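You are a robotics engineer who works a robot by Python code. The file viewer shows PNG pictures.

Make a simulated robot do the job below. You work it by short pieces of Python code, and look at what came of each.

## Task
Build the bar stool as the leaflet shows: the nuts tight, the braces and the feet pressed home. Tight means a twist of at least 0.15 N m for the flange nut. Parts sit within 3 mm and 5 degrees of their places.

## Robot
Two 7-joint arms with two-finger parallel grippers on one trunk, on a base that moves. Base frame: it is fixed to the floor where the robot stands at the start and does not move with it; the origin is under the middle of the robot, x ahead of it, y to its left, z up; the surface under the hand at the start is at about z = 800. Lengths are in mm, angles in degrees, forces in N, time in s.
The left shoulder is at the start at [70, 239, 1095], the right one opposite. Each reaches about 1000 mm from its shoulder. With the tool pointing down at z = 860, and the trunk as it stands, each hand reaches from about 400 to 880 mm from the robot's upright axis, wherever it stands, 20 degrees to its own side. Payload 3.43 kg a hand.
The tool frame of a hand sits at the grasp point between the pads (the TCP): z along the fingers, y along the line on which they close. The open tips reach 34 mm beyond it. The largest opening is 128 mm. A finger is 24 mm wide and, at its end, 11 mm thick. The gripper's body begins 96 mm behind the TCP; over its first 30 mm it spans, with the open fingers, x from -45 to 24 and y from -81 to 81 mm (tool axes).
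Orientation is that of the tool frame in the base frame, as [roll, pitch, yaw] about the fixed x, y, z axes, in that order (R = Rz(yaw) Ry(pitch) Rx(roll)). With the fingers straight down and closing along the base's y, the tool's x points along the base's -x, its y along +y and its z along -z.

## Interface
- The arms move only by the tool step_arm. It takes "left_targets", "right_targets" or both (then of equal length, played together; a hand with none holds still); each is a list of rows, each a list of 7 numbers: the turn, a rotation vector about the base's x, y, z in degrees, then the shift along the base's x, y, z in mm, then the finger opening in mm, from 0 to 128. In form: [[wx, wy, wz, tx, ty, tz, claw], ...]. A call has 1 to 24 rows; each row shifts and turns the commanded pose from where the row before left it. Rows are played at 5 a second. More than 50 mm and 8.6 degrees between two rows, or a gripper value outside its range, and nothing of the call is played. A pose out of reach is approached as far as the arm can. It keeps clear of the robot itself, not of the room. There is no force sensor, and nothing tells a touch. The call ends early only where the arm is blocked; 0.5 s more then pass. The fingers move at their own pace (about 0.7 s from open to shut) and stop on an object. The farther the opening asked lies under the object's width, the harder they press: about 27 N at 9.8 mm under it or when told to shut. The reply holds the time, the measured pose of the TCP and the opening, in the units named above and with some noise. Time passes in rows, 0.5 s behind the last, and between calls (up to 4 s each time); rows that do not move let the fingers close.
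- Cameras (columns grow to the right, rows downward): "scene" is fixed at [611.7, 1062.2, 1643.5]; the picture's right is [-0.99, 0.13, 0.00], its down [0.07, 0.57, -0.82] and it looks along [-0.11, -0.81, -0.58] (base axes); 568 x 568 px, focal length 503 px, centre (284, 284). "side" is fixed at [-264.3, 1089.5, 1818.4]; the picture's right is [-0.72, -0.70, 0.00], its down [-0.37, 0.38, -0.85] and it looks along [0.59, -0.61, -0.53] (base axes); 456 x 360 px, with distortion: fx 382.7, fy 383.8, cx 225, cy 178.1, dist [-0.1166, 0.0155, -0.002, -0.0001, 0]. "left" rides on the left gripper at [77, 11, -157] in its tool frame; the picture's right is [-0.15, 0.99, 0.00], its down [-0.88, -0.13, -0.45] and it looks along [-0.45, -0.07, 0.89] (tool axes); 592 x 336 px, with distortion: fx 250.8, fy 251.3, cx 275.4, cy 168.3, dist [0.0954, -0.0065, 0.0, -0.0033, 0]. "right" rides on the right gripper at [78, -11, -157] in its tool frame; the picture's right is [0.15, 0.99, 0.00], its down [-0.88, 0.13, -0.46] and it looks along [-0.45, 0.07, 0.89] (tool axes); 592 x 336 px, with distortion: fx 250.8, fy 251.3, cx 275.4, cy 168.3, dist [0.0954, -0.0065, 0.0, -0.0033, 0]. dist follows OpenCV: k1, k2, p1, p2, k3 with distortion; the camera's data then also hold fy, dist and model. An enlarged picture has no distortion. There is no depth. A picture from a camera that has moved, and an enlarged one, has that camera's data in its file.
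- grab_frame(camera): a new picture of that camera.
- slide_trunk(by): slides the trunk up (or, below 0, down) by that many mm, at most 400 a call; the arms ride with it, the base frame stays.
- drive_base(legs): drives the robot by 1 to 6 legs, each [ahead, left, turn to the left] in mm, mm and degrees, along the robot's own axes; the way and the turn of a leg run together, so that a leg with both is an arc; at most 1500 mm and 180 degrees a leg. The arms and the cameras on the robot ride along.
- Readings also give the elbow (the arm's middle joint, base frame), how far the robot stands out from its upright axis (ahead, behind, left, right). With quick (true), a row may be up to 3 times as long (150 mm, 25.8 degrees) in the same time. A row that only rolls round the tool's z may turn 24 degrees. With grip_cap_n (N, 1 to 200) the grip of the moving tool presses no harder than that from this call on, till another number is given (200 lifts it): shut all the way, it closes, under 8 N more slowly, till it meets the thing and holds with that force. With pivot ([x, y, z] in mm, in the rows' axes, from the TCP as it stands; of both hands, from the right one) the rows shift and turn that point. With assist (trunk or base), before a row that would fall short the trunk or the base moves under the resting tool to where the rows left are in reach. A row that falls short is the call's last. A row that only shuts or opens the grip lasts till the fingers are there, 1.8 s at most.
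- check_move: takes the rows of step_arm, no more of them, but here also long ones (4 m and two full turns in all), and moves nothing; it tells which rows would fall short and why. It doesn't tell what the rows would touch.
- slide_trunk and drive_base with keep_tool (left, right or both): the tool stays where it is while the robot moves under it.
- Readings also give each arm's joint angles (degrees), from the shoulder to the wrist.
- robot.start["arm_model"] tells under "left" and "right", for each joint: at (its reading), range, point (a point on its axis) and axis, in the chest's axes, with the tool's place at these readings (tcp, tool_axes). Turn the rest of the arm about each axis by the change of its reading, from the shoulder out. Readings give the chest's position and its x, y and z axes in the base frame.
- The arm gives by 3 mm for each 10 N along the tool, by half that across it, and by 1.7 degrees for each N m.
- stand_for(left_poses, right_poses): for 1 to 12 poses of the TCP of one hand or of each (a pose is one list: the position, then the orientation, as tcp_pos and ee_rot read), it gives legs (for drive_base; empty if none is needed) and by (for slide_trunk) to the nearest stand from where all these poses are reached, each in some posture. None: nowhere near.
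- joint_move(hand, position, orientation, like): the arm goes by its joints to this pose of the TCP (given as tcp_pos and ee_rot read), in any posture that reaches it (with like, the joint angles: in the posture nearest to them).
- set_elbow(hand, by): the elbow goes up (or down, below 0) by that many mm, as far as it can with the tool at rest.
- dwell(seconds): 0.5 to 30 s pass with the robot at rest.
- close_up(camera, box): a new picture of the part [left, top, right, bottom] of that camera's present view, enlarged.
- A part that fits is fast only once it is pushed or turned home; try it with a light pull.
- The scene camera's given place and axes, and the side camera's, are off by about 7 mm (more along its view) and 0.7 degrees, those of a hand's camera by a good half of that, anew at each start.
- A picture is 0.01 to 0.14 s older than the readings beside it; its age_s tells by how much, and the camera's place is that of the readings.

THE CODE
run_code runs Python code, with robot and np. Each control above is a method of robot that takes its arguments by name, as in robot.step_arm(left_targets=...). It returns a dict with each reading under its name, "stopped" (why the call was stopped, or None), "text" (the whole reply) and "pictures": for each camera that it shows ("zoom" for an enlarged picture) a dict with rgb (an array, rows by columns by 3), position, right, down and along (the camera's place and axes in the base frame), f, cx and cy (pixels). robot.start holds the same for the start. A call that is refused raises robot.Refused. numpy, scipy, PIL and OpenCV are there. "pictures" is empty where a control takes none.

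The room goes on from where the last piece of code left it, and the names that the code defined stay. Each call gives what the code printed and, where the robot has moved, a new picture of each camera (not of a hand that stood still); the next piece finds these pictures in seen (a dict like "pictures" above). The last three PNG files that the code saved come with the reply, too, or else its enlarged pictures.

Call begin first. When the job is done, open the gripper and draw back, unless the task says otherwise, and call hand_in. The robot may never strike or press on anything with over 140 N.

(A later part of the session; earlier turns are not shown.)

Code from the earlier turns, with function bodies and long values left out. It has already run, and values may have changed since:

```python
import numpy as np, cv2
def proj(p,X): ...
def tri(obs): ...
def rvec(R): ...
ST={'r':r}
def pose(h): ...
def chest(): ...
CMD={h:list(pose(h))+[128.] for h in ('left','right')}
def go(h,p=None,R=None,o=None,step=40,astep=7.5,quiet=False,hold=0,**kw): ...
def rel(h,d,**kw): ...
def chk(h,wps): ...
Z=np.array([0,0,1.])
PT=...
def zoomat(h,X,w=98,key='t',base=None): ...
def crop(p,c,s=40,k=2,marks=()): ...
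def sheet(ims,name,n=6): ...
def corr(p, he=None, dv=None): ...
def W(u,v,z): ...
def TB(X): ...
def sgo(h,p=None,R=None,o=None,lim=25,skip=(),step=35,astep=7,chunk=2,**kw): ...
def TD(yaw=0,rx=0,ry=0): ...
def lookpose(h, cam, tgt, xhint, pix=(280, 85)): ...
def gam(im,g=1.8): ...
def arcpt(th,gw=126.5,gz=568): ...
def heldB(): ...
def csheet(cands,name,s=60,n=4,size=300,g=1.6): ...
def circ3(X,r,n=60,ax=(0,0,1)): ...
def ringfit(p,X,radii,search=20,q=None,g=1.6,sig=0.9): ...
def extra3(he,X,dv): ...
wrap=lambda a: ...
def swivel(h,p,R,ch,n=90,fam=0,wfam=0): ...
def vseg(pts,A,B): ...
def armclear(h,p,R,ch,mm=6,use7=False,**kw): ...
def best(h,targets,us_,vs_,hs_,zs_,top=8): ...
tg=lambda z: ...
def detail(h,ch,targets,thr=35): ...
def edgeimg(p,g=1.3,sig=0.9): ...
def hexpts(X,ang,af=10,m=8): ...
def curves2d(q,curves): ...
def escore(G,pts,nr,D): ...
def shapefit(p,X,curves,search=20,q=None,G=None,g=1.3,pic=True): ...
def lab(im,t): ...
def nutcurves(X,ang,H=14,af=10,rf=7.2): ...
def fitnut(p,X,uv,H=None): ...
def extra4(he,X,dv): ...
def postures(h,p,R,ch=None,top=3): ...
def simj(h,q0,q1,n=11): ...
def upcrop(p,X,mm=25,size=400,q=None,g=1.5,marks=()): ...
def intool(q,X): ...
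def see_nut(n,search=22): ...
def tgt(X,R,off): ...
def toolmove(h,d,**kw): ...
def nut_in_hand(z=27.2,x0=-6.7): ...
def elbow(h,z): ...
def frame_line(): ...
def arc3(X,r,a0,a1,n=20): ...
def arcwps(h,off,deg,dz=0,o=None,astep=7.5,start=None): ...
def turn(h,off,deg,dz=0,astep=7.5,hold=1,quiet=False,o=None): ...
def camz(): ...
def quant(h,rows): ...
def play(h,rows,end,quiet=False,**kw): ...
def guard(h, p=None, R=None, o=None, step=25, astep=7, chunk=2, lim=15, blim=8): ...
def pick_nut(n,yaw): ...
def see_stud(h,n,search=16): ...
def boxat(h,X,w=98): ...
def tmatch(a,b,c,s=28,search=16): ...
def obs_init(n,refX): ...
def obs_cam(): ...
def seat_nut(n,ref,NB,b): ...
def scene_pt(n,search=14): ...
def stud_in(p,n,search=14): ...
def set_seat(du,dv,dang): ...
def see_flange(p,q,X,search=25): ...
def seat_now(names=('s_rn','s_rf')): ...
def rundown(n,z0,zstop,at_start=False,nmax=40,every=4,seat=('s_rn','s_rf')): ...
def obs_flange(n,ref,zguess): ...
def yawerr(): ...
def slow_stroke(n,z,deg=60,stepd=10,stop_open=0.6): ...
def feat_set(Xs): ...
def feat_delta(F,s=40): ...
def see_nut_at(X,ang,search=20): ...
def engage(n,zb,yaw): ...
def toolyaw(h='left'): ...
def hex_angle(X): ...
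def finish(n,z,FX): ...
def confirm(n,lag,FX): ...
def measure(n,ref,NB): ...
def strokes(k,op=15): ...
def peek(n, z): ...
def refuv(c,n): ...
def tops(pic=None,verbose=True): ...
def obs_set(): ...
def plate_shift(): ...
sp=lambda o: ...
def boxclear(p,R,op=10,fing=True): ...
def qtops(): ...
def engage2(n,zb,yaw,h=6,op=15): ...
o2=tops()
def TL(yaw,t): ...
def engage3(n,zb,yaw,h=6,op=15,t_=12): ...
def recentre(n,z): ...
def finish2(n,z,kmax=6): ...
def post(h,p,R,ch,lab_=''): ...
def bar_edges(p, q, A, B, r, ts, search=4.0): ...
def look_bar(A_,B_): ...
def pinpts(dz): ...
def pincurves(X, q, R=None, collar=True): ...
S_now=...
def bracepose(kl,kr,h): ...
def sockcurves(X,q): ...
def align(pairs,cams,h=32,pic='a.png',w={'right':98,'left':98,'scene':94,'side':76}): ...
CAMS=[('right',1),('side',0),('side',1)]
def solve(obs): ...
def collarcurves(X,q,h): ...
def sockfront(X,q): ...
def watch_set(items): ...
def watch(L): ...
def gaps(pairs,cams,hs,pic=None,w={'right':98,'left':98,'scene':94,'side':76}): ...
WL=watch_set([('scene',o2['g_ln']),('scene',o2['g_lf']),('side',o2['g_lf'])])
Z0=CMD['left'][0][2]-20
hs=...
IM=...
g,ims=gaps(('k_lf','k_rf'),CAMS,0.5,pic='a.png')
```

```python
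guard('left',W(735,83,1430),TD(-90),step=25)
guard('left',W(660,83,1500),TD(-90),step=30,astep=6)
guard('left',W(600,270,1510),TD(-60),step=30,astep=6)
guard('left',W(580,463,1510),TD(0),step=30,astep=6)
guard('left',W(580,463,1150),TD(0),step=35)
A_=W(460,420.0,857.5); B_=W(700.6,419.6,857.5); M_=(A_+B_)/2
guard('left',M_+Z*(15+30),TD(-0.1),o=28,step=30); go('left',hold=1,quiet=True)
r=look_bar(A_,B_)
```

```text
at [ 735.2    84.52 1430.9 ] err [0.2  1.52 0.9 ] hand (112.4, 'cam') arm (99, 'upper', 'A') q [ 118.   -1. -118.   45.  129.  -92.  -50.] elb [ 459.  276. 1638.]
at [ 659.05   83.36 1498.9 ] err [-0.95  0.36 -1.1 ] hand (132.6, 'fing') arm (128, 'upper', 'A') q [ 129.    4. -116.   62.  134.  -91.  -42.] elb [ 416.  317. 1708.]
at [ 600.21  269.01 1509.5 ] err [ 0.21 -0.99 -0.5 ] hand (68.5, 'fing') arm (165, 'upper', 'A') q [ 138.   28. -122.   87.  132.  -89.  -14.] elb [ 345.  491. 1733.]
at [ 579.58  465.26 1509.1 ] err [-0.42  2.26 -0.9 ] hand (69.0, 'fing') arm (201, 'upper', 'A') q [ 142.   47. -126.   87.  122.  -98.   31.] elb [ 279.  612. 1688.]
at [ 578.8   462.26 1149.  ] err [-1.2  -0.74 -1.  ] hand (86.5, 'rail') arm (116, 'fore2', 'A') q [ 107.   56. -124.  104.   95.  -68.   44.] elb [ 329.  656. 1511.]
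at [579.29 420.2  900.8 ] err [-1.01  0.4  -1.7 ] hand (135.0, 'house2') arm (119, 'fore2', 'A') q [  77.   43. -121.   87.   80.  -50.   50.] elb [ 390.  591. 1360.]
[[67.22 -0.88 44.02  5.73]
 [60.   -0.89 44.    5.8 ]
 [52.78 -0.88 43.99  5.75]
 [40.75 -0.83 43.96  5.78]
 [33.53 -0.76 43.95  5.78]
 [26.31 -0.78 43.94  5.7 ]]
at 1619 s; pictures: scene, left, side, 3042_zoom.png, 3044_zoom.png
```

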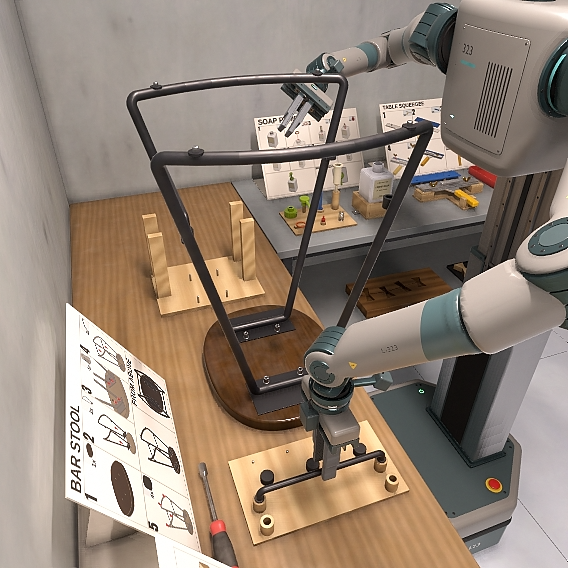

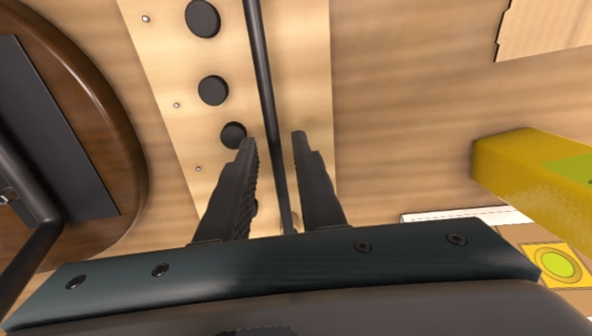

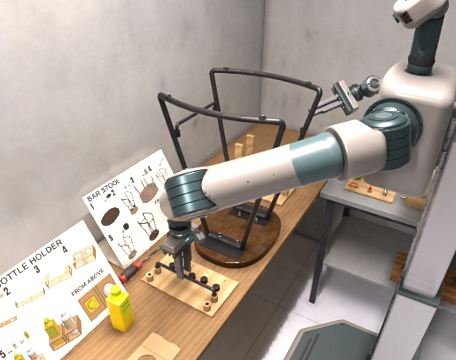

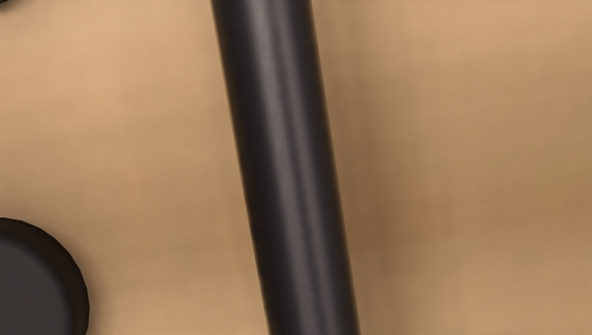

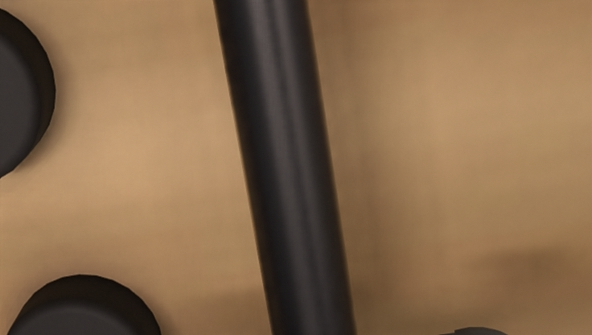

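```python
toolmove('left',np.array([0,-0.4,0]),quiet=True)
rel('left',-Z*29.2,step=10,hold=1,quiet=True)
r=look_bar(A_,B_)
dy=np.polyval(np.polyfit(r[:,0],r[:,1],1),0)
if abs(dy)>0.6: toolmove('left',np.array([0,dy*0.8,0]),hold=1,quiet=True)
go('left',o=0,hold=3)
rel('left',Z*6,step=1.5,hold=1,quiet=True)
rel('left',Z*34,step=4,hold=1)
assert 10.5<ST['r']['left_opening']<12
guard('left',W(580,463,1180),TD(-0.1),step=30); go('left',hold=2,quiet=True)
ims=[]; PIN=[]
tp,tR=CMD['left'][0]-Z*1.3,CMD['left'][1]; print(TB(pose('left')[0]-tp))
for sx in(1,-1):
    X=tp+tR@np.array([sx*120.2,0,37.5]); obs=[]
    for cam in('scene','side'):
        p=zoomat(cam,X,94 if cam!='side' else 76,'t'); q=corr(p)
        c,s_,im=shapefit(p,X,pincurves(X,q),20,q); ims.append(cv2.resize(im,(300,300))); obs.append((q,c))
    Y,e=tri(obs); PIN.append(tR.T@(Y-tp)); print(TB(Y),e,PIN[-1])
print(np.linalg.norm(PIN[0]-PIN[1])); sheet(ims,'a.png',4)
ch=chest()
for nm,p,y in(('in',W(520,83,1500),-90),('near',W(384,83,1420),-90),('near',W(384,83,1300),-90)): post('left',p,TD(y),ch,nm)
r=chk('left',[(W(580,463,1510),TD(0),None),(W(580,270,1510),TD(-60),None),(W(520,83,1500),TD(-90),None),(W(384,83,1420),TD(-90),None),(W(384,83,1290),TD(-90),None)])
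```

```text
[[68.87 -0.57 14.2   5.7 ]
 [61.65 -0.59 14.17  5.75]
 [54.44 -0.64 14.15  5.78]
 [42.41 -0.5  14.12  5.68]
 [35.19 -0.49 14.1   5.7 ]
 [27.97 -0.49 14.08  5.68]]
left pos [473.1 539.  869.7] err [ 0.14  1.46 -3.6 ] roterr [-0.02  0.1  -0.1 ] open 11.2 q [  73.6   41.5 -120.4   83.    79.7  -48.1   48.5] elb [ 250.1  655.7 1336.9] chestz 1449.9
left pos [473.5 539.  911.9] err [ 0.54  1.46 -1.4 ] roterr [-0.02  0.1  -0.1 ] open 11.2 q [  77.8   43.9 -120.5   88.3   80.   -51.2   50. ] elb [ 245.2  666.2 1366.2] chestz 1450.5
at [ 579.21  465.44 1179.6 ] err [-0.79  2.44 -0.4 ] hand (119.1, 'house2') arm (112, 'fore2', 'A') q [ 103.   58. -114.  104.   94.  -76.   44.] elb [ 320.  667. 1500.]
[-1.08  2.51  0.9 ]
[ 458.76  464.15 1142.35] [0.37 0.37] [121.24   0.94  36.35]
[ 699.36  463.39 1142.46] [0.51 0.51] [-119.36    0.6    36.24]
240.5998689750007
in wf 0 m 22 [ 144.    9. -123.   92.  -35.   76.  150.] elb [ 336.  361. 1792.] [(195, 'upper', 'A')]
in wf 1 m 30 [ 136.   13. -109.   92.  134.  -84.  -21.] elb [ 377.  389. 1750.] [(182, 'upper', 'A')]
near wf 0 m 13 [ 156.    7. -126.  121.  -30.   53.  159.] elb [ 266.  343. 1838.] [(177, 'wrist', 'B')]
near wf 1 m 23 [115.  17. -82. 121. 119. -90.  16.] elb [ 449.  415. 1638.] [(141, 'upper', 'A')]
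near wf 0 m 16 [  92.   15.  -77.  128.  -80.   99. -155.] elb [ 494.  398. 1477.] [(33, 'fore', 'A')]
near wf 1 m 16 [ 92.  15. -77. 128. 100. -99.  25.] elb [ 494.  398. 1477.] [(33, 'fore', 'A')]
every row is in reach
at 1631 s; pictures: scene, left, side, a.png
```

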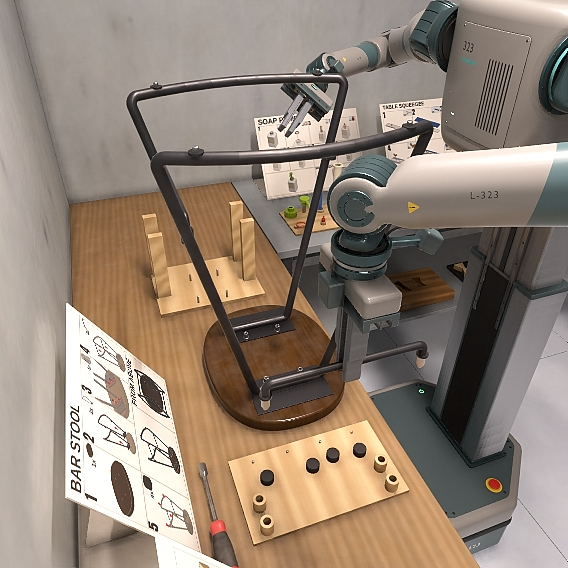

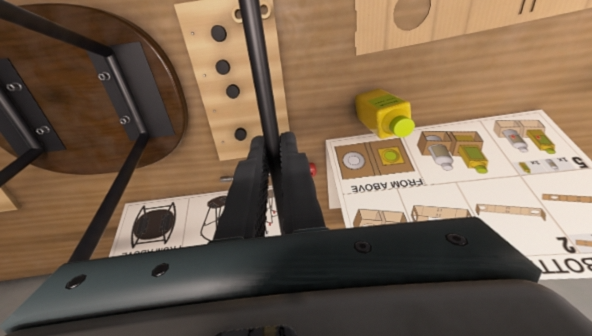

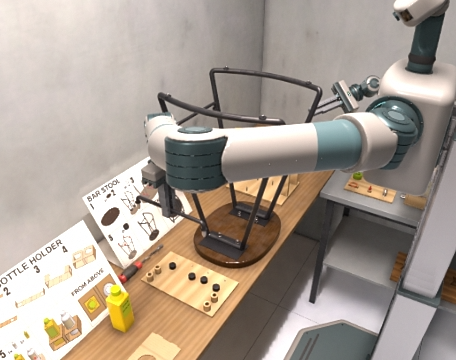

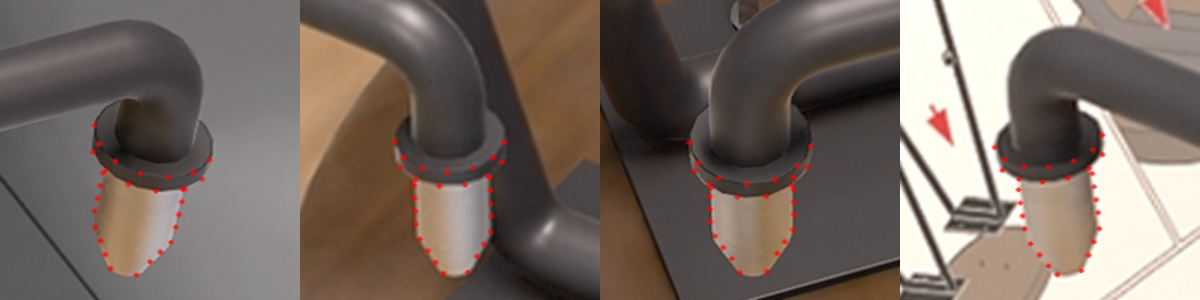

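```python
PIN=[np.array([120.5,0.1,36.6]),np.array([-120.1,-0.1,36.5])]
guard('left',W(580,463,1510),TD(0),step=35)
guard('left',W(580,270,1510),TD(-60),step=30,astep=6)
guard('left',W(520,83,1500),TD(-90),step=30,astep=6)
guard('left',W(420,82,1440),TD(-90),step=25)
p,R=bracepose('k_ln','k_rn',33); print(TB(p),[TB(p+R@x) for x in PIN])
guard('left',p+Z*50,R,step=20,lim=30)
```

```text
at [ 578.56  463.03 1509.2 ] err [-1.44  0.03 -0.8 ] hand (86.5, 'rail') arm (119, 'wrist', 'A') q [ 130.   50. -106.   87.  114. -107.   36.] elb [ 304.  628. 1636.]
at [ 578.4   270.48 1509.8 ] err [-1.6   0.48 -0.2 ] hand (69.0, 'fing') arm (183, 'upper', 'A') q [ 123.   34.  -94.   91.  118. -103.   -1.] elb [ 385.  532. 1654.]
at [ 519.35   83.72 1498.4 ] err [-0.65  0.72 -1.6 ] hand (69.0, 'fing') arm (149, 'upper', 'A') q [121.  16. -88.  93. 121. -98. -10.] elb [ 432.  403. 1672.]
at [ 419.42   83.04 1439.5 ] err [-0.58  1.04 -0.5 ] hand (144.4, 'fing') arm (151, 'upper', 'A') q [121.  18. -88. 115. 122. -88.   6.] elb [ 427.  418. 1670.]
[ 383.9    81.33 1332.6 ] [array([ 382.6 ,  201.84, 1296.05]), array([ 385.2 ,  -38.74, 1296.05])]
at [ 383.91   82.91 1381.3 ] err [ 0.01  1.57 -1.3 ] hand (125.6, 'house') arm (144, 'upper', 'A') q [119.  17. -90. 124. 118. -82.  15.] elb [ 437.  410. 1655.]
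at 1652 s; pictures: scene, left, side
```

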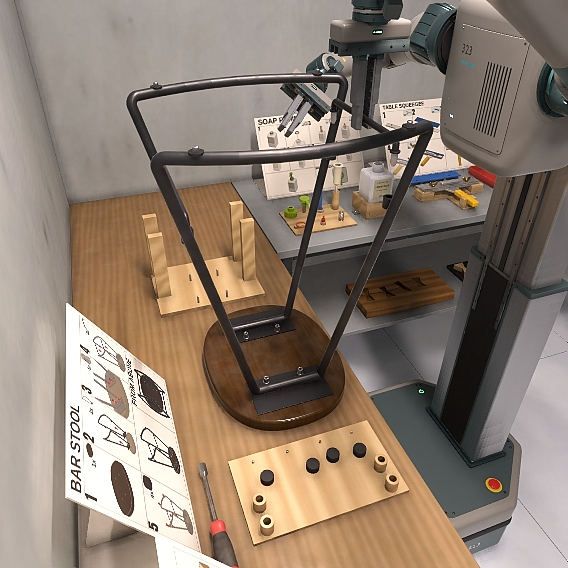

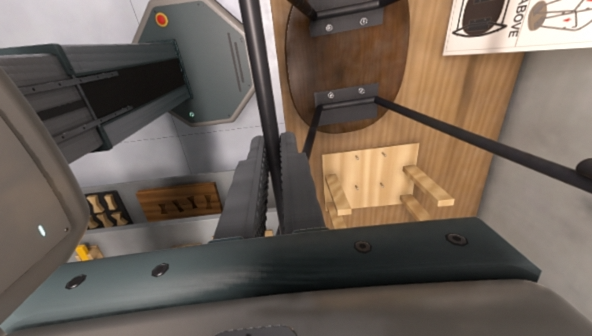

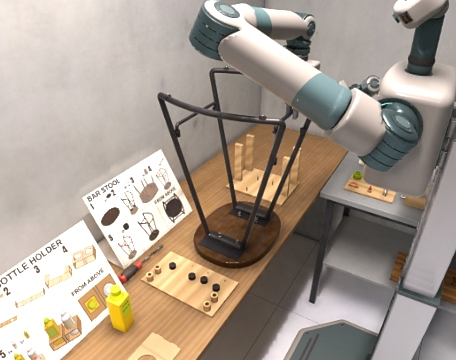

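```python
guard('left',p,R,step=10,lim=30); go('left',hold=1,quiet=True)
CAMS=[('scene',0),('side',0),('side',1),('scene',1)]
ob=align(('k_ln','k_rn'),CAMS)
```

```text
at [ 383.78   81.91 1331.1 ] err [-0.12  0.57 -1.5 ] hand (88.5, 'cam') arm (120, 'wrist', 'B') q [115.  16. -95. 127. 111. -78.  18.] elb [ 452.  404. 1630.]
scene k_ln across [-0.84  0.54] pin off 0.16 collar height 31.7 cam shift [-0.4  0.8] [4.  3.8]
side k_ln across [-0.92 -0.39] pin off 3.79 collar height 30.0 cam shift [-0.2 -0.6] [2.3 2.6]
side k_rn across [-0.95 -0.33] pin off -0.46 collar height 31.0 cam shift [ 1.2 -0.4] [4.5 4.8]
scene k_rn across [-0.9   0.43] pin off -0.40 collar height 27.9 cam shift [ 1.8 -7.6] [1.9 4.3]
at 1654 s; pictures: scene, left, side, a.png
```

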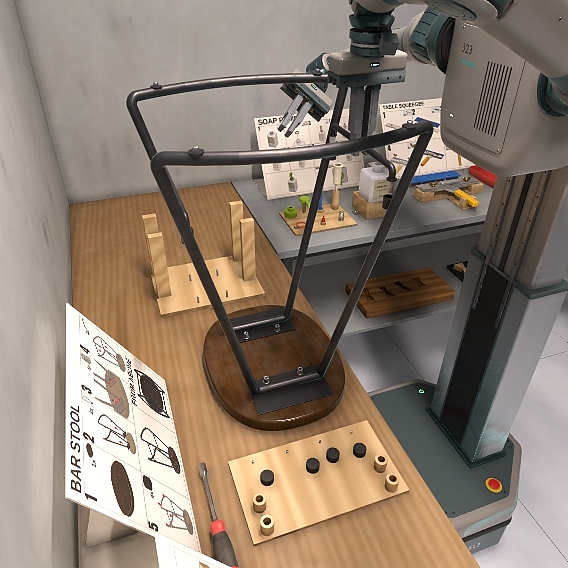

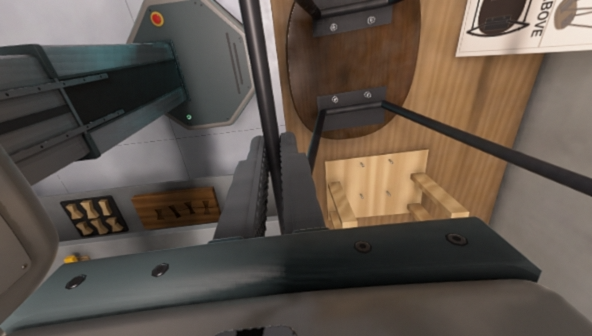

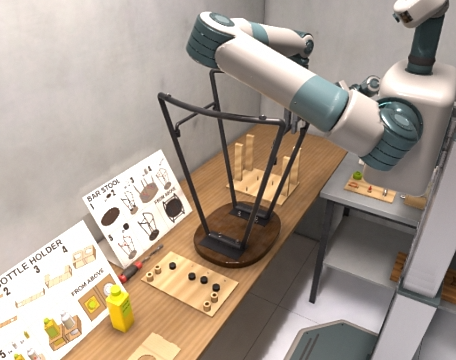

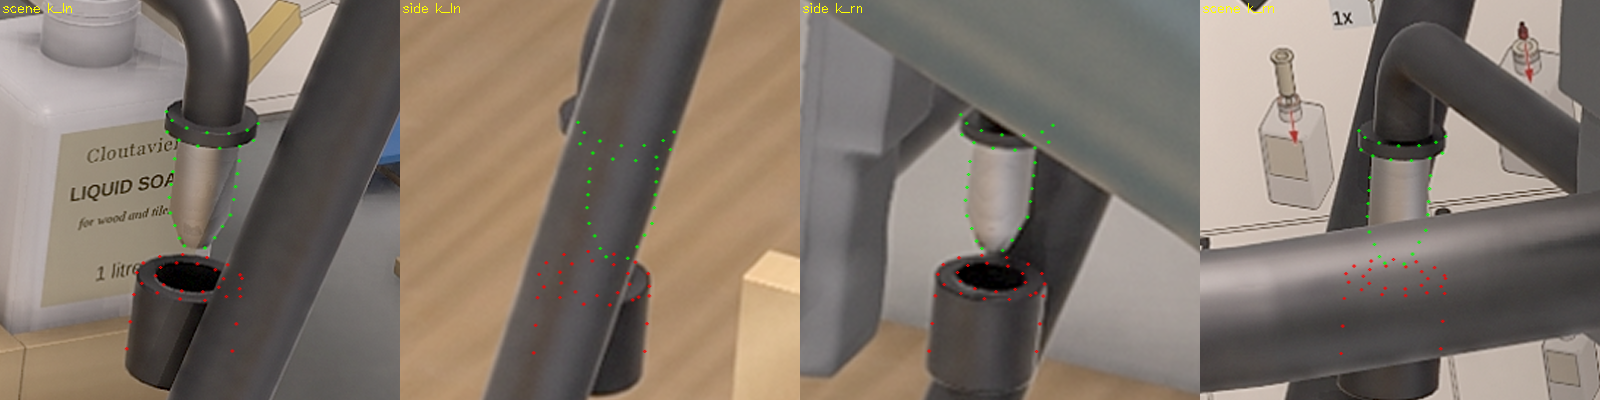

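```python
CAMS=[('scene',0),('side',1)]
WL=watch_set([('scene',o2['g_ln']),('scene',o2['g_lf']),('side',o2['g_lf'])])
rel('left',W(-0.2,-0.6,-4),step=2,hold=2,quiet=True)
ob=align(('k_ln','k_rn'),CAMS); d=solve(ob)
assert np.linalg.norm(d)<1.5
rel('left',-d*0.7-Z*6,step=2,hold=2,quiet=True)
ob=align(('k_ln','k_rn'),CAMS,pic='b.png'); d=solve(ob); h=np.mean([o[3] for o in ob]); Z0=CMD['left'][0][2]-h; IM=[]
assert np.linalg.norm(d)<1.2
for k in range(5):
    rel('left',-Z*4,step=1,hold=1,quiet=True); h-=4
    g,ims=gaps(('k_ln','k_rn'),CAMS,h); IM+=ims; wv=watch(WL); print('cmd',round(CMD['left'][0][2]-Z0,1),'gaps',g,'err',TB(pose('left')[0]-CMD['left'][0]),'stool',wv)
    if g.mean()>h+2 or np.abs(wv).max()>1.0: break
sheet(IM[-6:],'c.png',6)
```

```text
scene k_ln across [-0.84  0.54] pin off -0.54 collar height 27.3 cam shift [-0.4  0.8] [3.6 3.9]
side k_rn across [-0.95 -0.33] pin off 0.44 collar height 26.6 cam shift [ 0.4 -0.6] [4.4 5.1]
offset [-0.08 -1.11  0.  ] res [0. 0.]
scene k_ln across [-0.84  0.54] pin off 0.17 collar height 21.5 cam shift [-0.2  1. ] [3.1 3.8]
side k_rn across [-0.95 -0.33] pin off 0.03 collar height 21.3 cam shift [0.2 0.2] [3.7 4.9]
offset [-0.09  0.17  0.  ] res [ 0. -0.]
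cmd 17.4 gaps [17.3 16.9] err [-0.6   1.26 -1.1 ] stool [-0.  0.  0.  0. -0.  0.]
cmd 13.4 gaps [13.9 11.9] err [ 0.45  0.91 -0.6 ] stool [-0.  0.  0.  0. -0. -0.]
cmd 9.4 gaps [9.6 9.3] err [-0.78 -0.45  0.5 ] stool [-0.  0. -0.  0.  0. -0.]
cmd 5.4 gaps [5.3 2.2] err [ 0.01  1.22 -0.6 ] stool [-0.  0.  0.  0.  0. -0.]
cmd 1.4 gaps [ 1.4 -1.4] err [ 1.12  1.58 -1.1 ] stool [-0.  0.  0. -0. -0. -0.]
at 1662 s; pictures: scene, left, side, a.png, b.png, c.png
```

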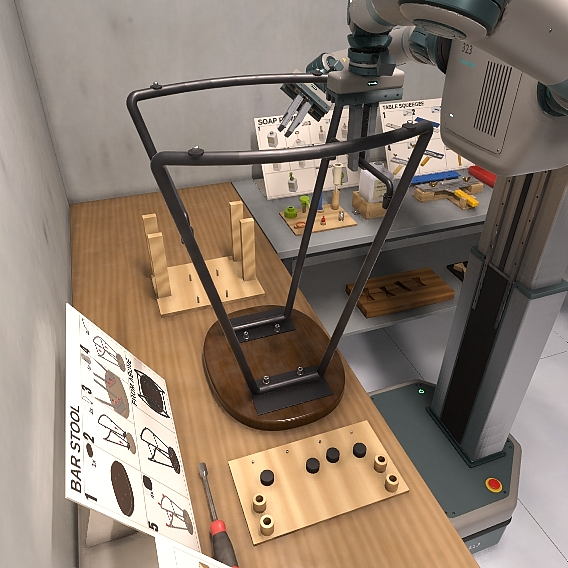

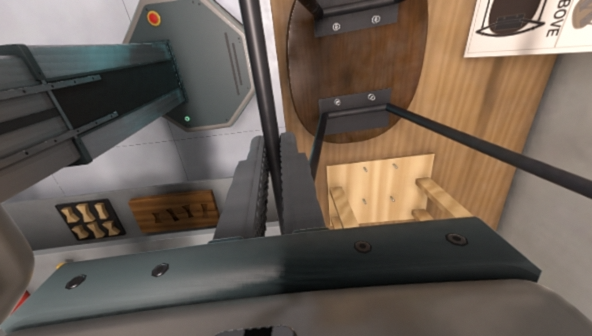

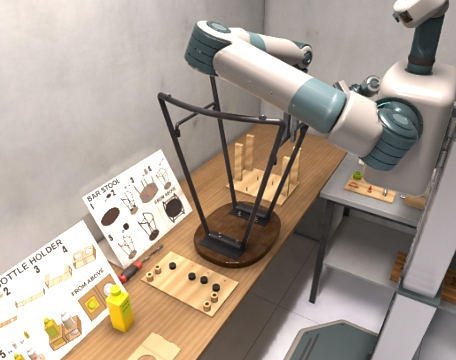

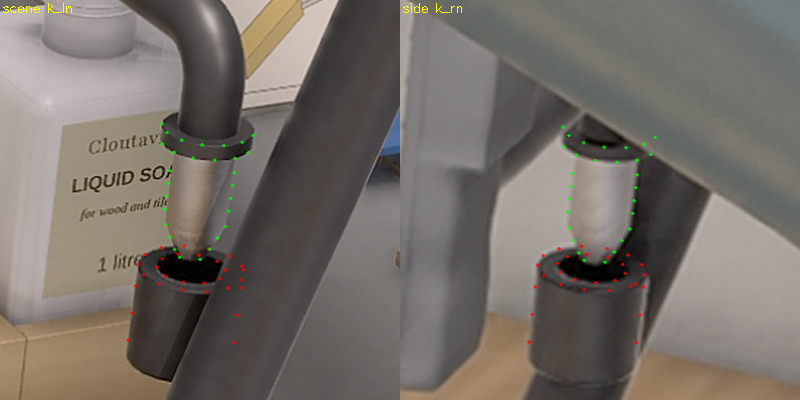

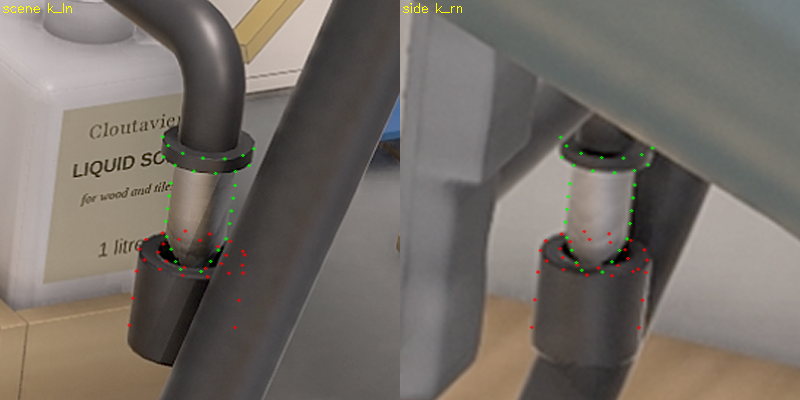

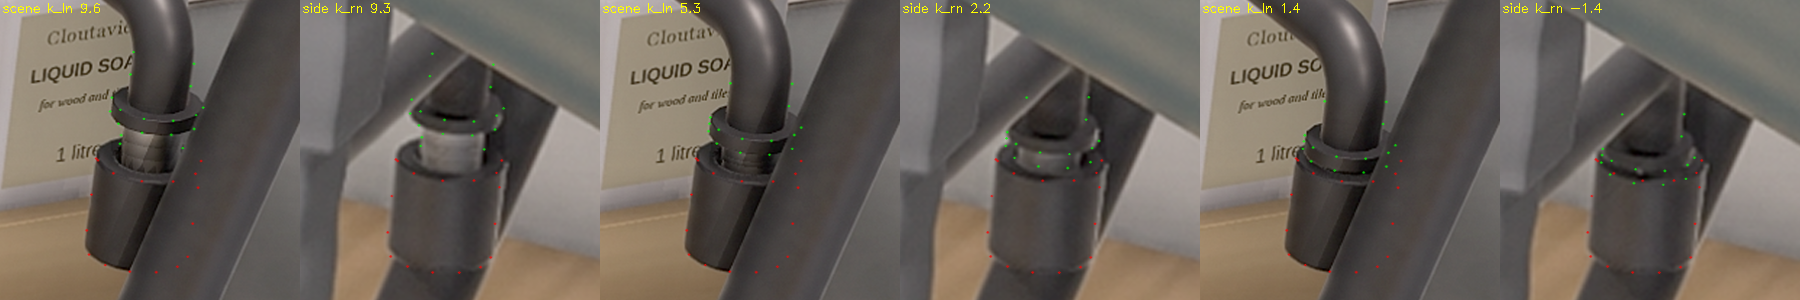

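```python
IM=[]
for k in range(7):
    rel('left',-Z*1.65,step=0.8,hold=1,quiet=True)
    g,ims=gaps(('k_ln','k_rn'),CAMS,0.5); wv=watch(WL); print('cmd',round(CMD['left'][0][2]-Z0,1),'gaps',g,'err',TB(pose('left')[0]-CMD['left'][0]),'stool',wv)
    if np.abs(wv).max()>0.6: break
IM+=ims
rel('left',Z*(Z0-CMD['left'][0][2]),step=1.5,hold=1,quiet=True)
for k in range(4):
    rel('left',Z*1.0,step=0.5,hold=1,quiet=True)
    g,ims=gaps(('k_ln','k_rn'),CAMS,0.5); wv=watch(WL); print('cmd',round(CMD['left'][0][2]-Z0,1),'gaps',g,'err',TB(pose('left')[0]-CMD['left'][0]),'stool',wv)
    if np.abs(wv).max()>0.6 or g[0]>1.5: break
IM+=ims; sheet(IM,'a.png',4)
```

```text
cmd -0.3 gaps [ 0.5 -1.4] err [-0.25  0.97 -0.75] stool [-0.    0.    0.    0.    0.01  0.  ]
cmd -1.9 gaps [ 0.5 -3.4] err [-0.25  0.97  0.9 ] stool [-0.    0.    0.01  0.    0.   -0.  ]
cmd -3.6 gaps [ 0.5 -3.3] err [-0.23  1.07  2.55] stool [ 0.    0.01  0.01 -0.    0.01 -0.  ]
cmd -5.2 gaps [ 0.4 -3.3] err [-0.33  1.09  4.2 ] stool [ 0.    0.01  0.01 -0.    0.01 -0.  ]
cmd -6.9 gaps [ 0.4 -0.1] err [-0.33  1.09  5.85] stool [ 0.    0.    0.01 -0.    0.01 -0.  ]
cmd -8.5 gaps [ 0.4 -1.5] err [-0.33  1.09  7.1 ] stool [ 0.    0.    0.02 -0.    0.02 -0.  ]
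cmd -10.2 gaps [ 0.4 -0.1] err [-1.65  0.67  7.95] stool [ 0.    0.    0.03 -0.    0.01 -0.  ]
cmd 1.0 gaps [0.5 0. ] err [-1.58  0.56 -3.32] stool [-0.  0. -0.  0. -0. -0.]
cmd 2.0 gaps [ 0.5 -1.5] err [-1.58  0.56 -4.22] stool [-0.    0.   -0.01  0.   -0.01 -0.  ]
cmd 3.0 gaps [1.2 1.2] err [ 0.77  0.95 -1.62] stool [-0.  0.  0.  0.  0. -0.]
cmd 4.0 gaps [2.5 2.3] err [-0.34  0.58 -0.52] stool [-0.  0.  0.  0.  0. -0.]
at 1673 s; pictures: scene, side, a.png
```

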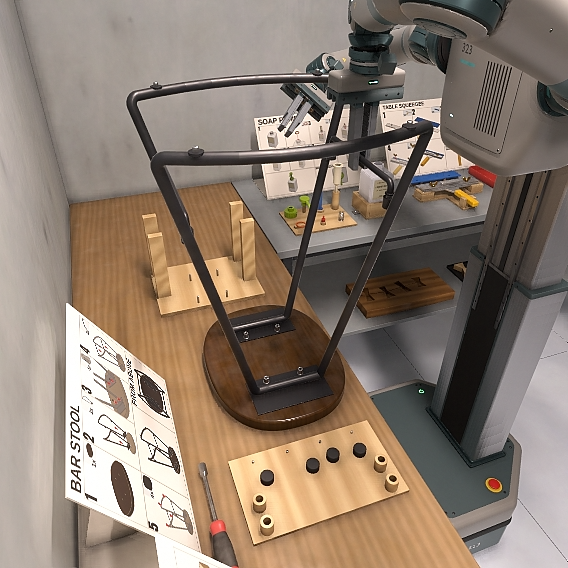

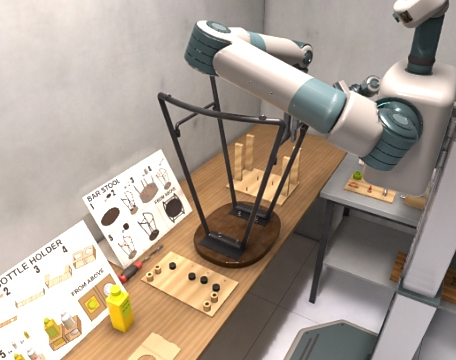

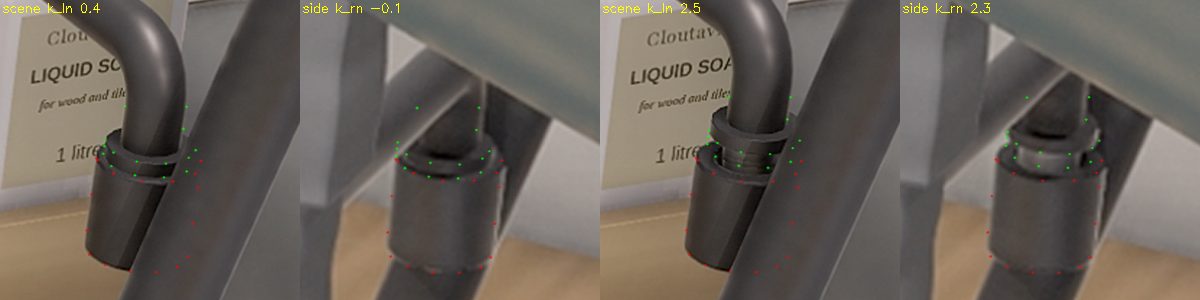

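```python
IM=[]
def rep(tag):
    g,ims=gaps(('k_ln','k_rn'),CAMS,0.5); wv=watch(WL); print(tag,'cmd',round(CMD['left'][0][2]-Z0,1),'gaps',g,'tcp',round(pose('left')[0][2]-Z0,2),'stool',wv); return ims
def toz(c,step=1.0): rel('left',Z*(Z0+c-CMD['left'][0][2]),step=step,hold=2,quiet=True)
for c in (0,-2,-5,-8,-10.5): toz(c); ims=rep('press')
IM+=ims
for c in (-2,-0.5,0.6): toz(c); ims=rep('pull')
IM+=ims; sheet(IM,'a.png',4)
```

```text
press cmd 0.0 gaps [1.5 1.5] tcp 0.78 stool [-0.  0. -0. -0. -0. -0.]
press cmd -2.0 gaps [ 0.5 -1.5] tcp -0.92 stool [-0.  0.  0. -0. -0. -0.]
press cmd -5.0 gaps [ 0.5 -0. ] tcp -0.92 stool [0.   0.01 0.01 0.   0.01 0.  ]
press cmd -8.0 gaps [ 0.5 -0.1] tcp -0.92 stool [ 0.    0.01  0.01 -0.01  0.01 -0.  ]
press cmd -10.5 gaps [ 0.4 -0.1] tcp -1.32 stool [ 0.    0.    0.02 -0.01  0.01 -0.  ]
pull cmd -2.0 gaps [ 0.5 -0. ] tcp -1.42 stool [ 0.    0.    0.   -0.    0.01  0.  ]
pull cmd -0.5 gaps [0.2 1.1] tcp -1.42 stool [-0.  0. -0. -0. -0. -0.]
pull cmd 0.6 gaps [0.5 1.1] tcp -1.42 stool [-0.    0.   -0.01 -0.01 -0.    0.  ]
at 1683 s; pictures: scene, left, side, a.png
```

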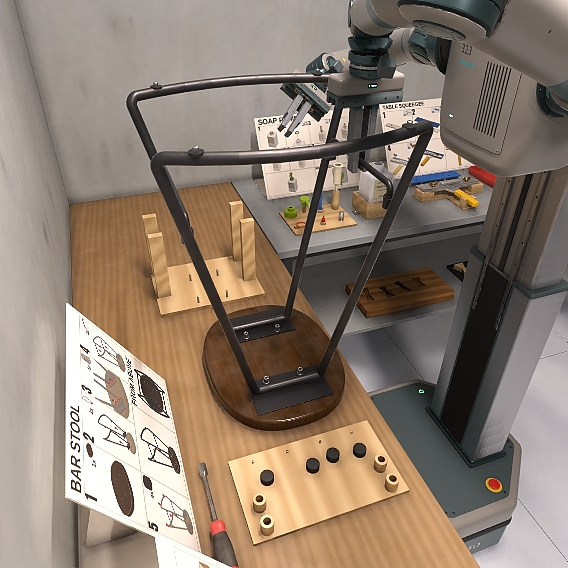

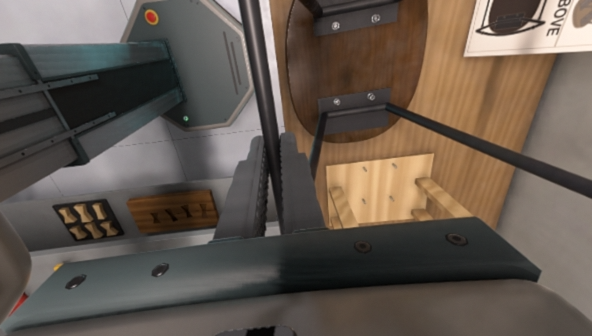

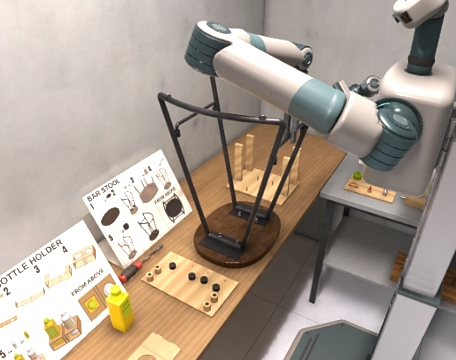

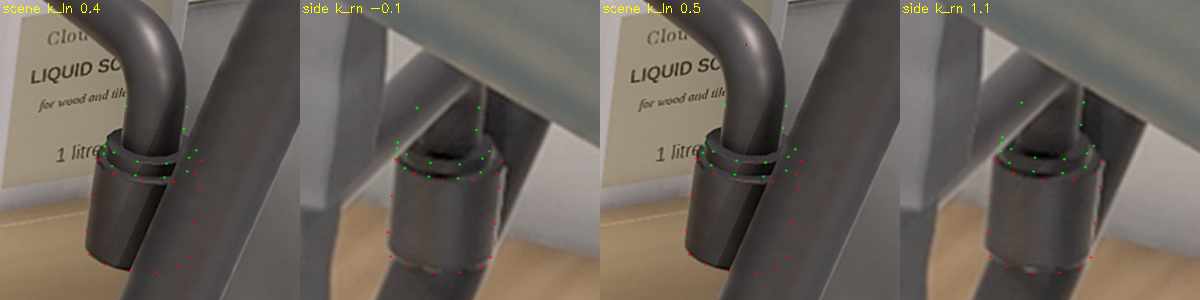

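```python
toz(-10,1.5); rep('press'); toz(-2.2,1.5); rep('neutral')
go('left',o=30,hold=2,quiet=True); ims=rep('released')
rel('left',Z*70,step=15)
ims+=rep('clear'); sheet(ims,'a.png',4)
guard('left',W(430,83,1450),TD(-90),step=25)
guard('left',W(520,83,1500),TD(-90),step=30)
```

```text
press cmd -10.0 gaps [ 0.5 -1.6] tcp -2.22 stool [ 0.    0.01  0.01 -0.01  0.02 -0.  ]
neutral cmd -2.2 gaps [0.6 0.1] tcp -2.12 stool [-0.    0.    0.   -0.    0.01 -0.  ]
released cmd -2.2 gaps [ 0.5 -0.6] tcp -4.62 stool [-0.    0.    0.01 -0.    0.   -0.  ]
left pos [ 356.3  165.1 1367. ] err [ 0.14  0.59 -2.02] roterr [ 0.02 -0.2  -0.17] open 30.3 q [118.1  16.9 -91.5 125.4 115.8 -80.3  16.3] elb [ 338.7  502.2 1644.8] chestz 1449.8
clear cmd 67.8 gaps [ 0.5 -0.4] tcp 65.78 stool [ 0.    0.    0.01 -0.    0.01 -0.  ]
at [ 430.27   82.94 1449.  ] err [ 0.27 -0.06 -1.  ] hand (117.8, 'cam') arm (147, 'upper', 'A') q [122.  18. -88. 112. 122. -90.   5.] elb [ 425.  417. 1672.]
at [ 520.22   83.01 1498.4 ] err [ 0.22  0.01 -1.6 ] hand (143.8, 'fing') arm (148, 'upper', 'A') q [122.  16. -88.  93. 121. -98. -10.] elb [ 430.  400. 1673.]
at 1693 s; pictures: scene, left, side, a.png
```

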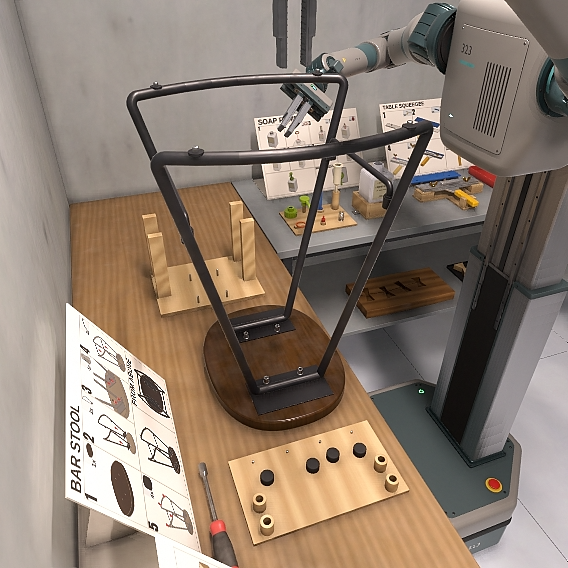

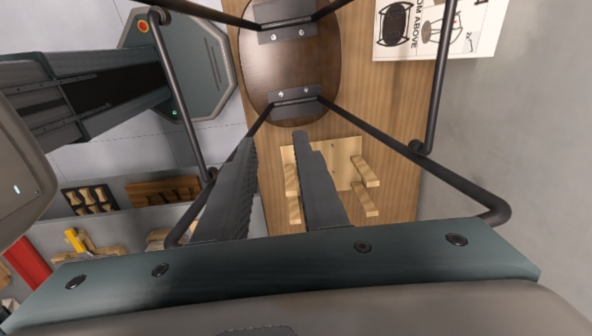

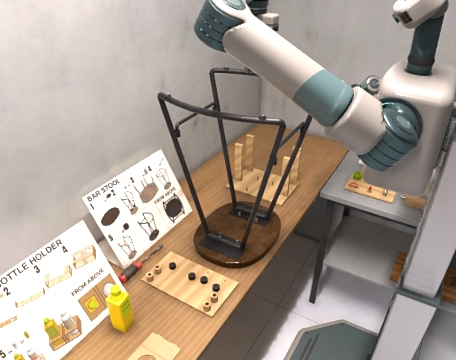

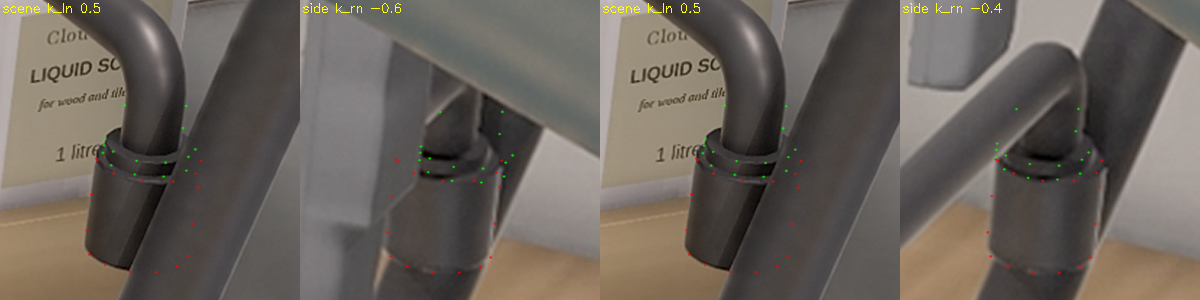

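```python
pr,Rr=lookpose('right',W(235,-300,1272),W(384,60,1263),Z,pix=(280,75))
print(TB(pr),np.linalg.norm(rvec(Rr@CMD['right'][1].T))); post('right',pr,Rr,chest(),'obs')
r=chk('right',[(pr,Rr,None)])
```

```text
[ 302.86 -150.79 1208.87] 49.57496243702208
obs wf 0 m 10 [-26.  14.  33. 134. -60.  81. -65.] elb [ -85. -284. 1069.] [(217, 'wrist', 'B')]
obs wf 1 m 10 [-26.  14.  33. 134. 120. -81. 115.] elb [ -85. -284. 1069.] [(216, 'wrist', 'B')]
every row is in reach
at 1693 s; pictures: scene, side
```

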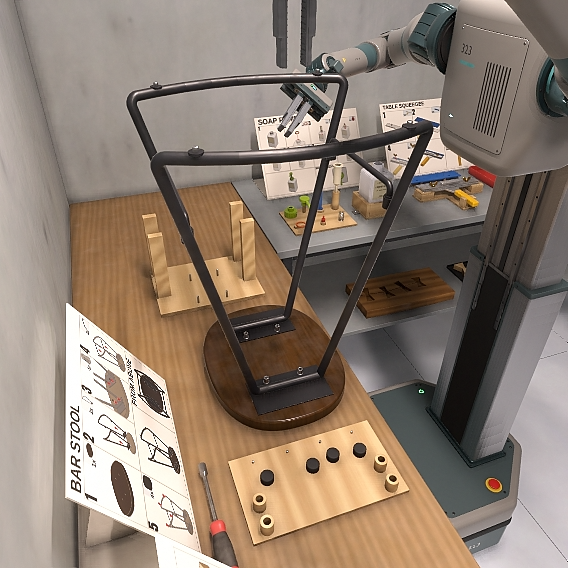

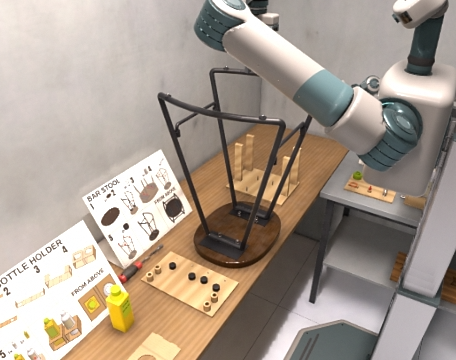

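```python
sgo('right',pr,Rr,lim=30,step=25,astep=6); go('right',hold=2,quiet=True)
ims=[]
for n in ['k_ln','k_rn','k_lf','k_rf']:
    S=S_now[n]; p=zoomat('right',S,98,'t'); q=corr(p); c=proj(q,S-Z*5)[0]; ext=np.linalg.norm(proj(q,S+Z*26)[0]-proj(q,S)[0])
    ims.append(lab(cv2.resize(crop(dict(rgb=gam(p['rgb'],1.7)),c,ext,250/ext),(500,500)),n))
sheet(ims,'a.png',2)
```

```text
right pos [ 328.8  -81.9 1210.2] err [ 0.06 -1.96  1.33] roterr [0.2  0.   0.23] open 9.3 q [-41.7  42.4  17.5 134.3 -41.8  51.1 -91.9] elb [  -5.5 -469.  1198.2] chestz 1449.7
   table [ 302.48 -152.71 1210.2 ] min clear (81, 'f1', 'B') now [(82, 'f1', 'B'), (92, 'f2', 'B')]
at 1699 s; pictures: scene, right, side, a.png
```

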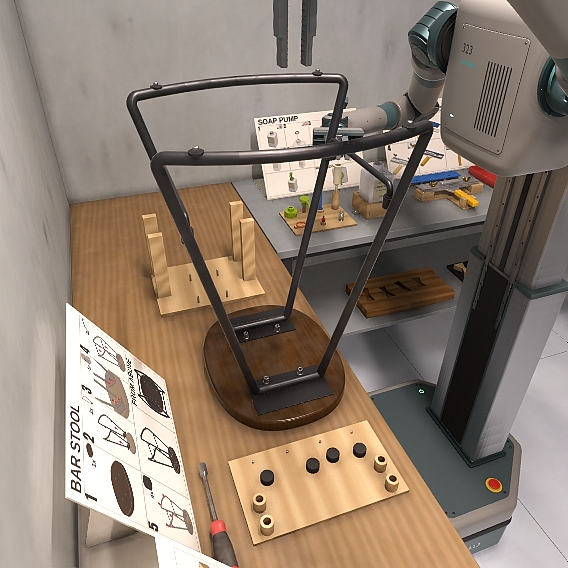

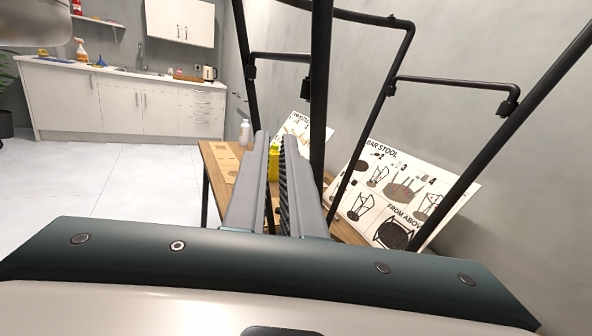

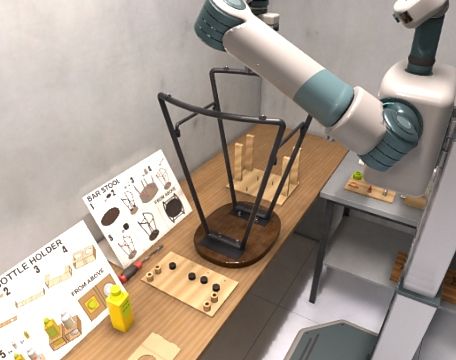

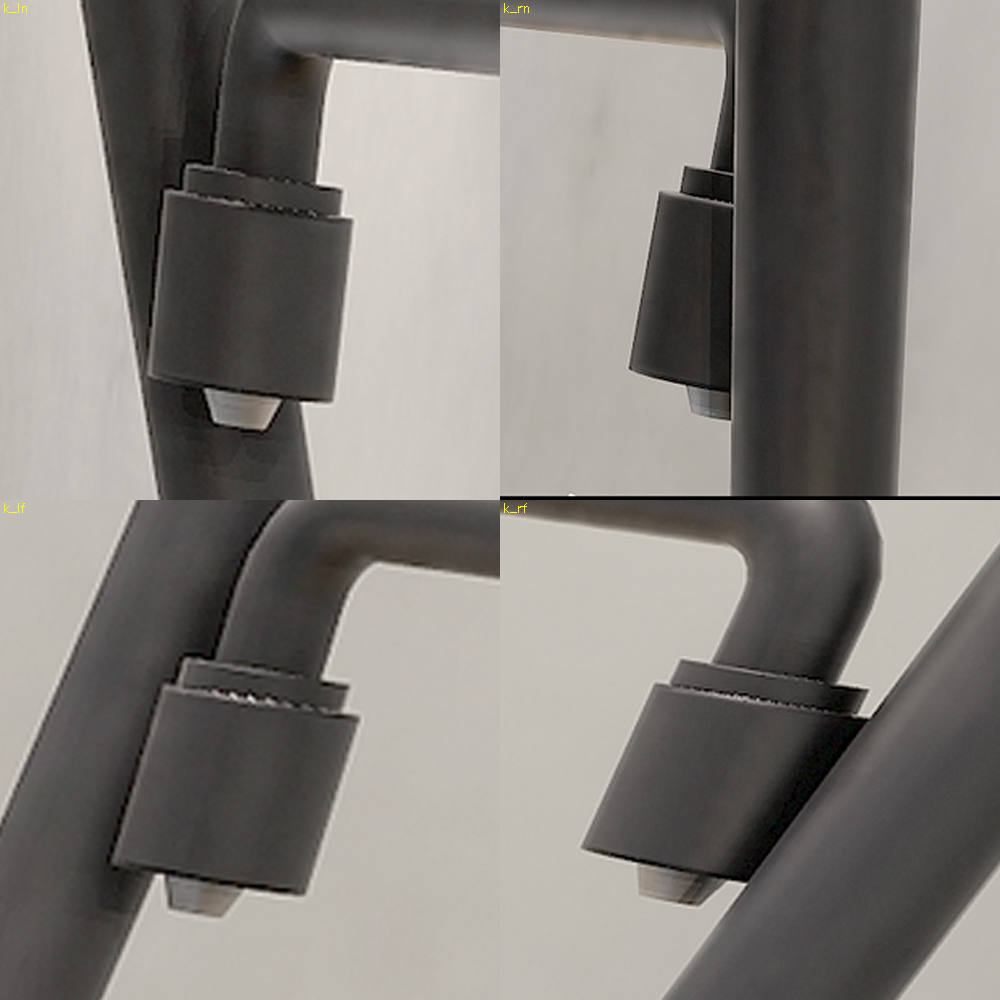

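```python
def to_tray():
    guard('left',W(580,270,1510),TD(-60),step=30,astep=6)
    guard('left',W(580,463,1510),TD(0),step=30,astep=6)
    guard('left',W(580,450,1150),TD(0),step=35)
to_tray()
guard('left',W(600,385,940),TD(0),o=38,step=30); go('left',hold=1,quiet=True)
ims=[]
for n in ['f1','f2','f3','f4']:
    for cam in('scene','side','left'):
        p=zoomat(cam,PT[n],{'scene':94,'side':76,'left':98}[cam],cam+n); q=corr(p); c=proj(q,PT[n]-Z*6)[0]; ext=p['f']*24/np.linalg.norm(PT[n]-q['position'])
        ims.append(lab(cv2.resize(crop(dict(rgb=gam(p['rgb'],1.6)),c,ext,150/ext),(300,300)),cam+n))
sheet(ims,'a.png',3)
```

```text
at [ 578.95  270.66 1508.  ] err [-1.05  0.66 -2.  ] hand (68.6, 'fing') arm (161, 'upper', 'A') q [ 124.   34.  -96.   91.  118. -103.   -2.] elb [ 384.  531. 1657.]
at [ 578.91  463.67 1508.3 ] err [-1.09  0.67 -1.7 ] hand (69.0, 'fing') arm (191, 'upper', 'A') q [ 130.   50. -106.   87.  115. -107.   37.] elb [ 304.  629. 1636.]
at [ 580.01  449.98 1150.1 ] err [ 0.01 -0.02  0.1 ] hand (77.8, 'rail') arm (104, 'fore2', 'A') q [ 102.   56. -117.  104.   92.  -72.   46.] elb [ 332.  657. 1492.]
at [599.15 385.75 939.7 ] err [-0.85  0.75 -0.3 ] hand (105.4, 'rail') arm (101, 'fore2', 'A') q [  81.   41. -120.   89.   82.  -54.   52.] elb [ 408.  577. 1379.]
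at 1719 s; pictures: scene, left, side, a.png
```

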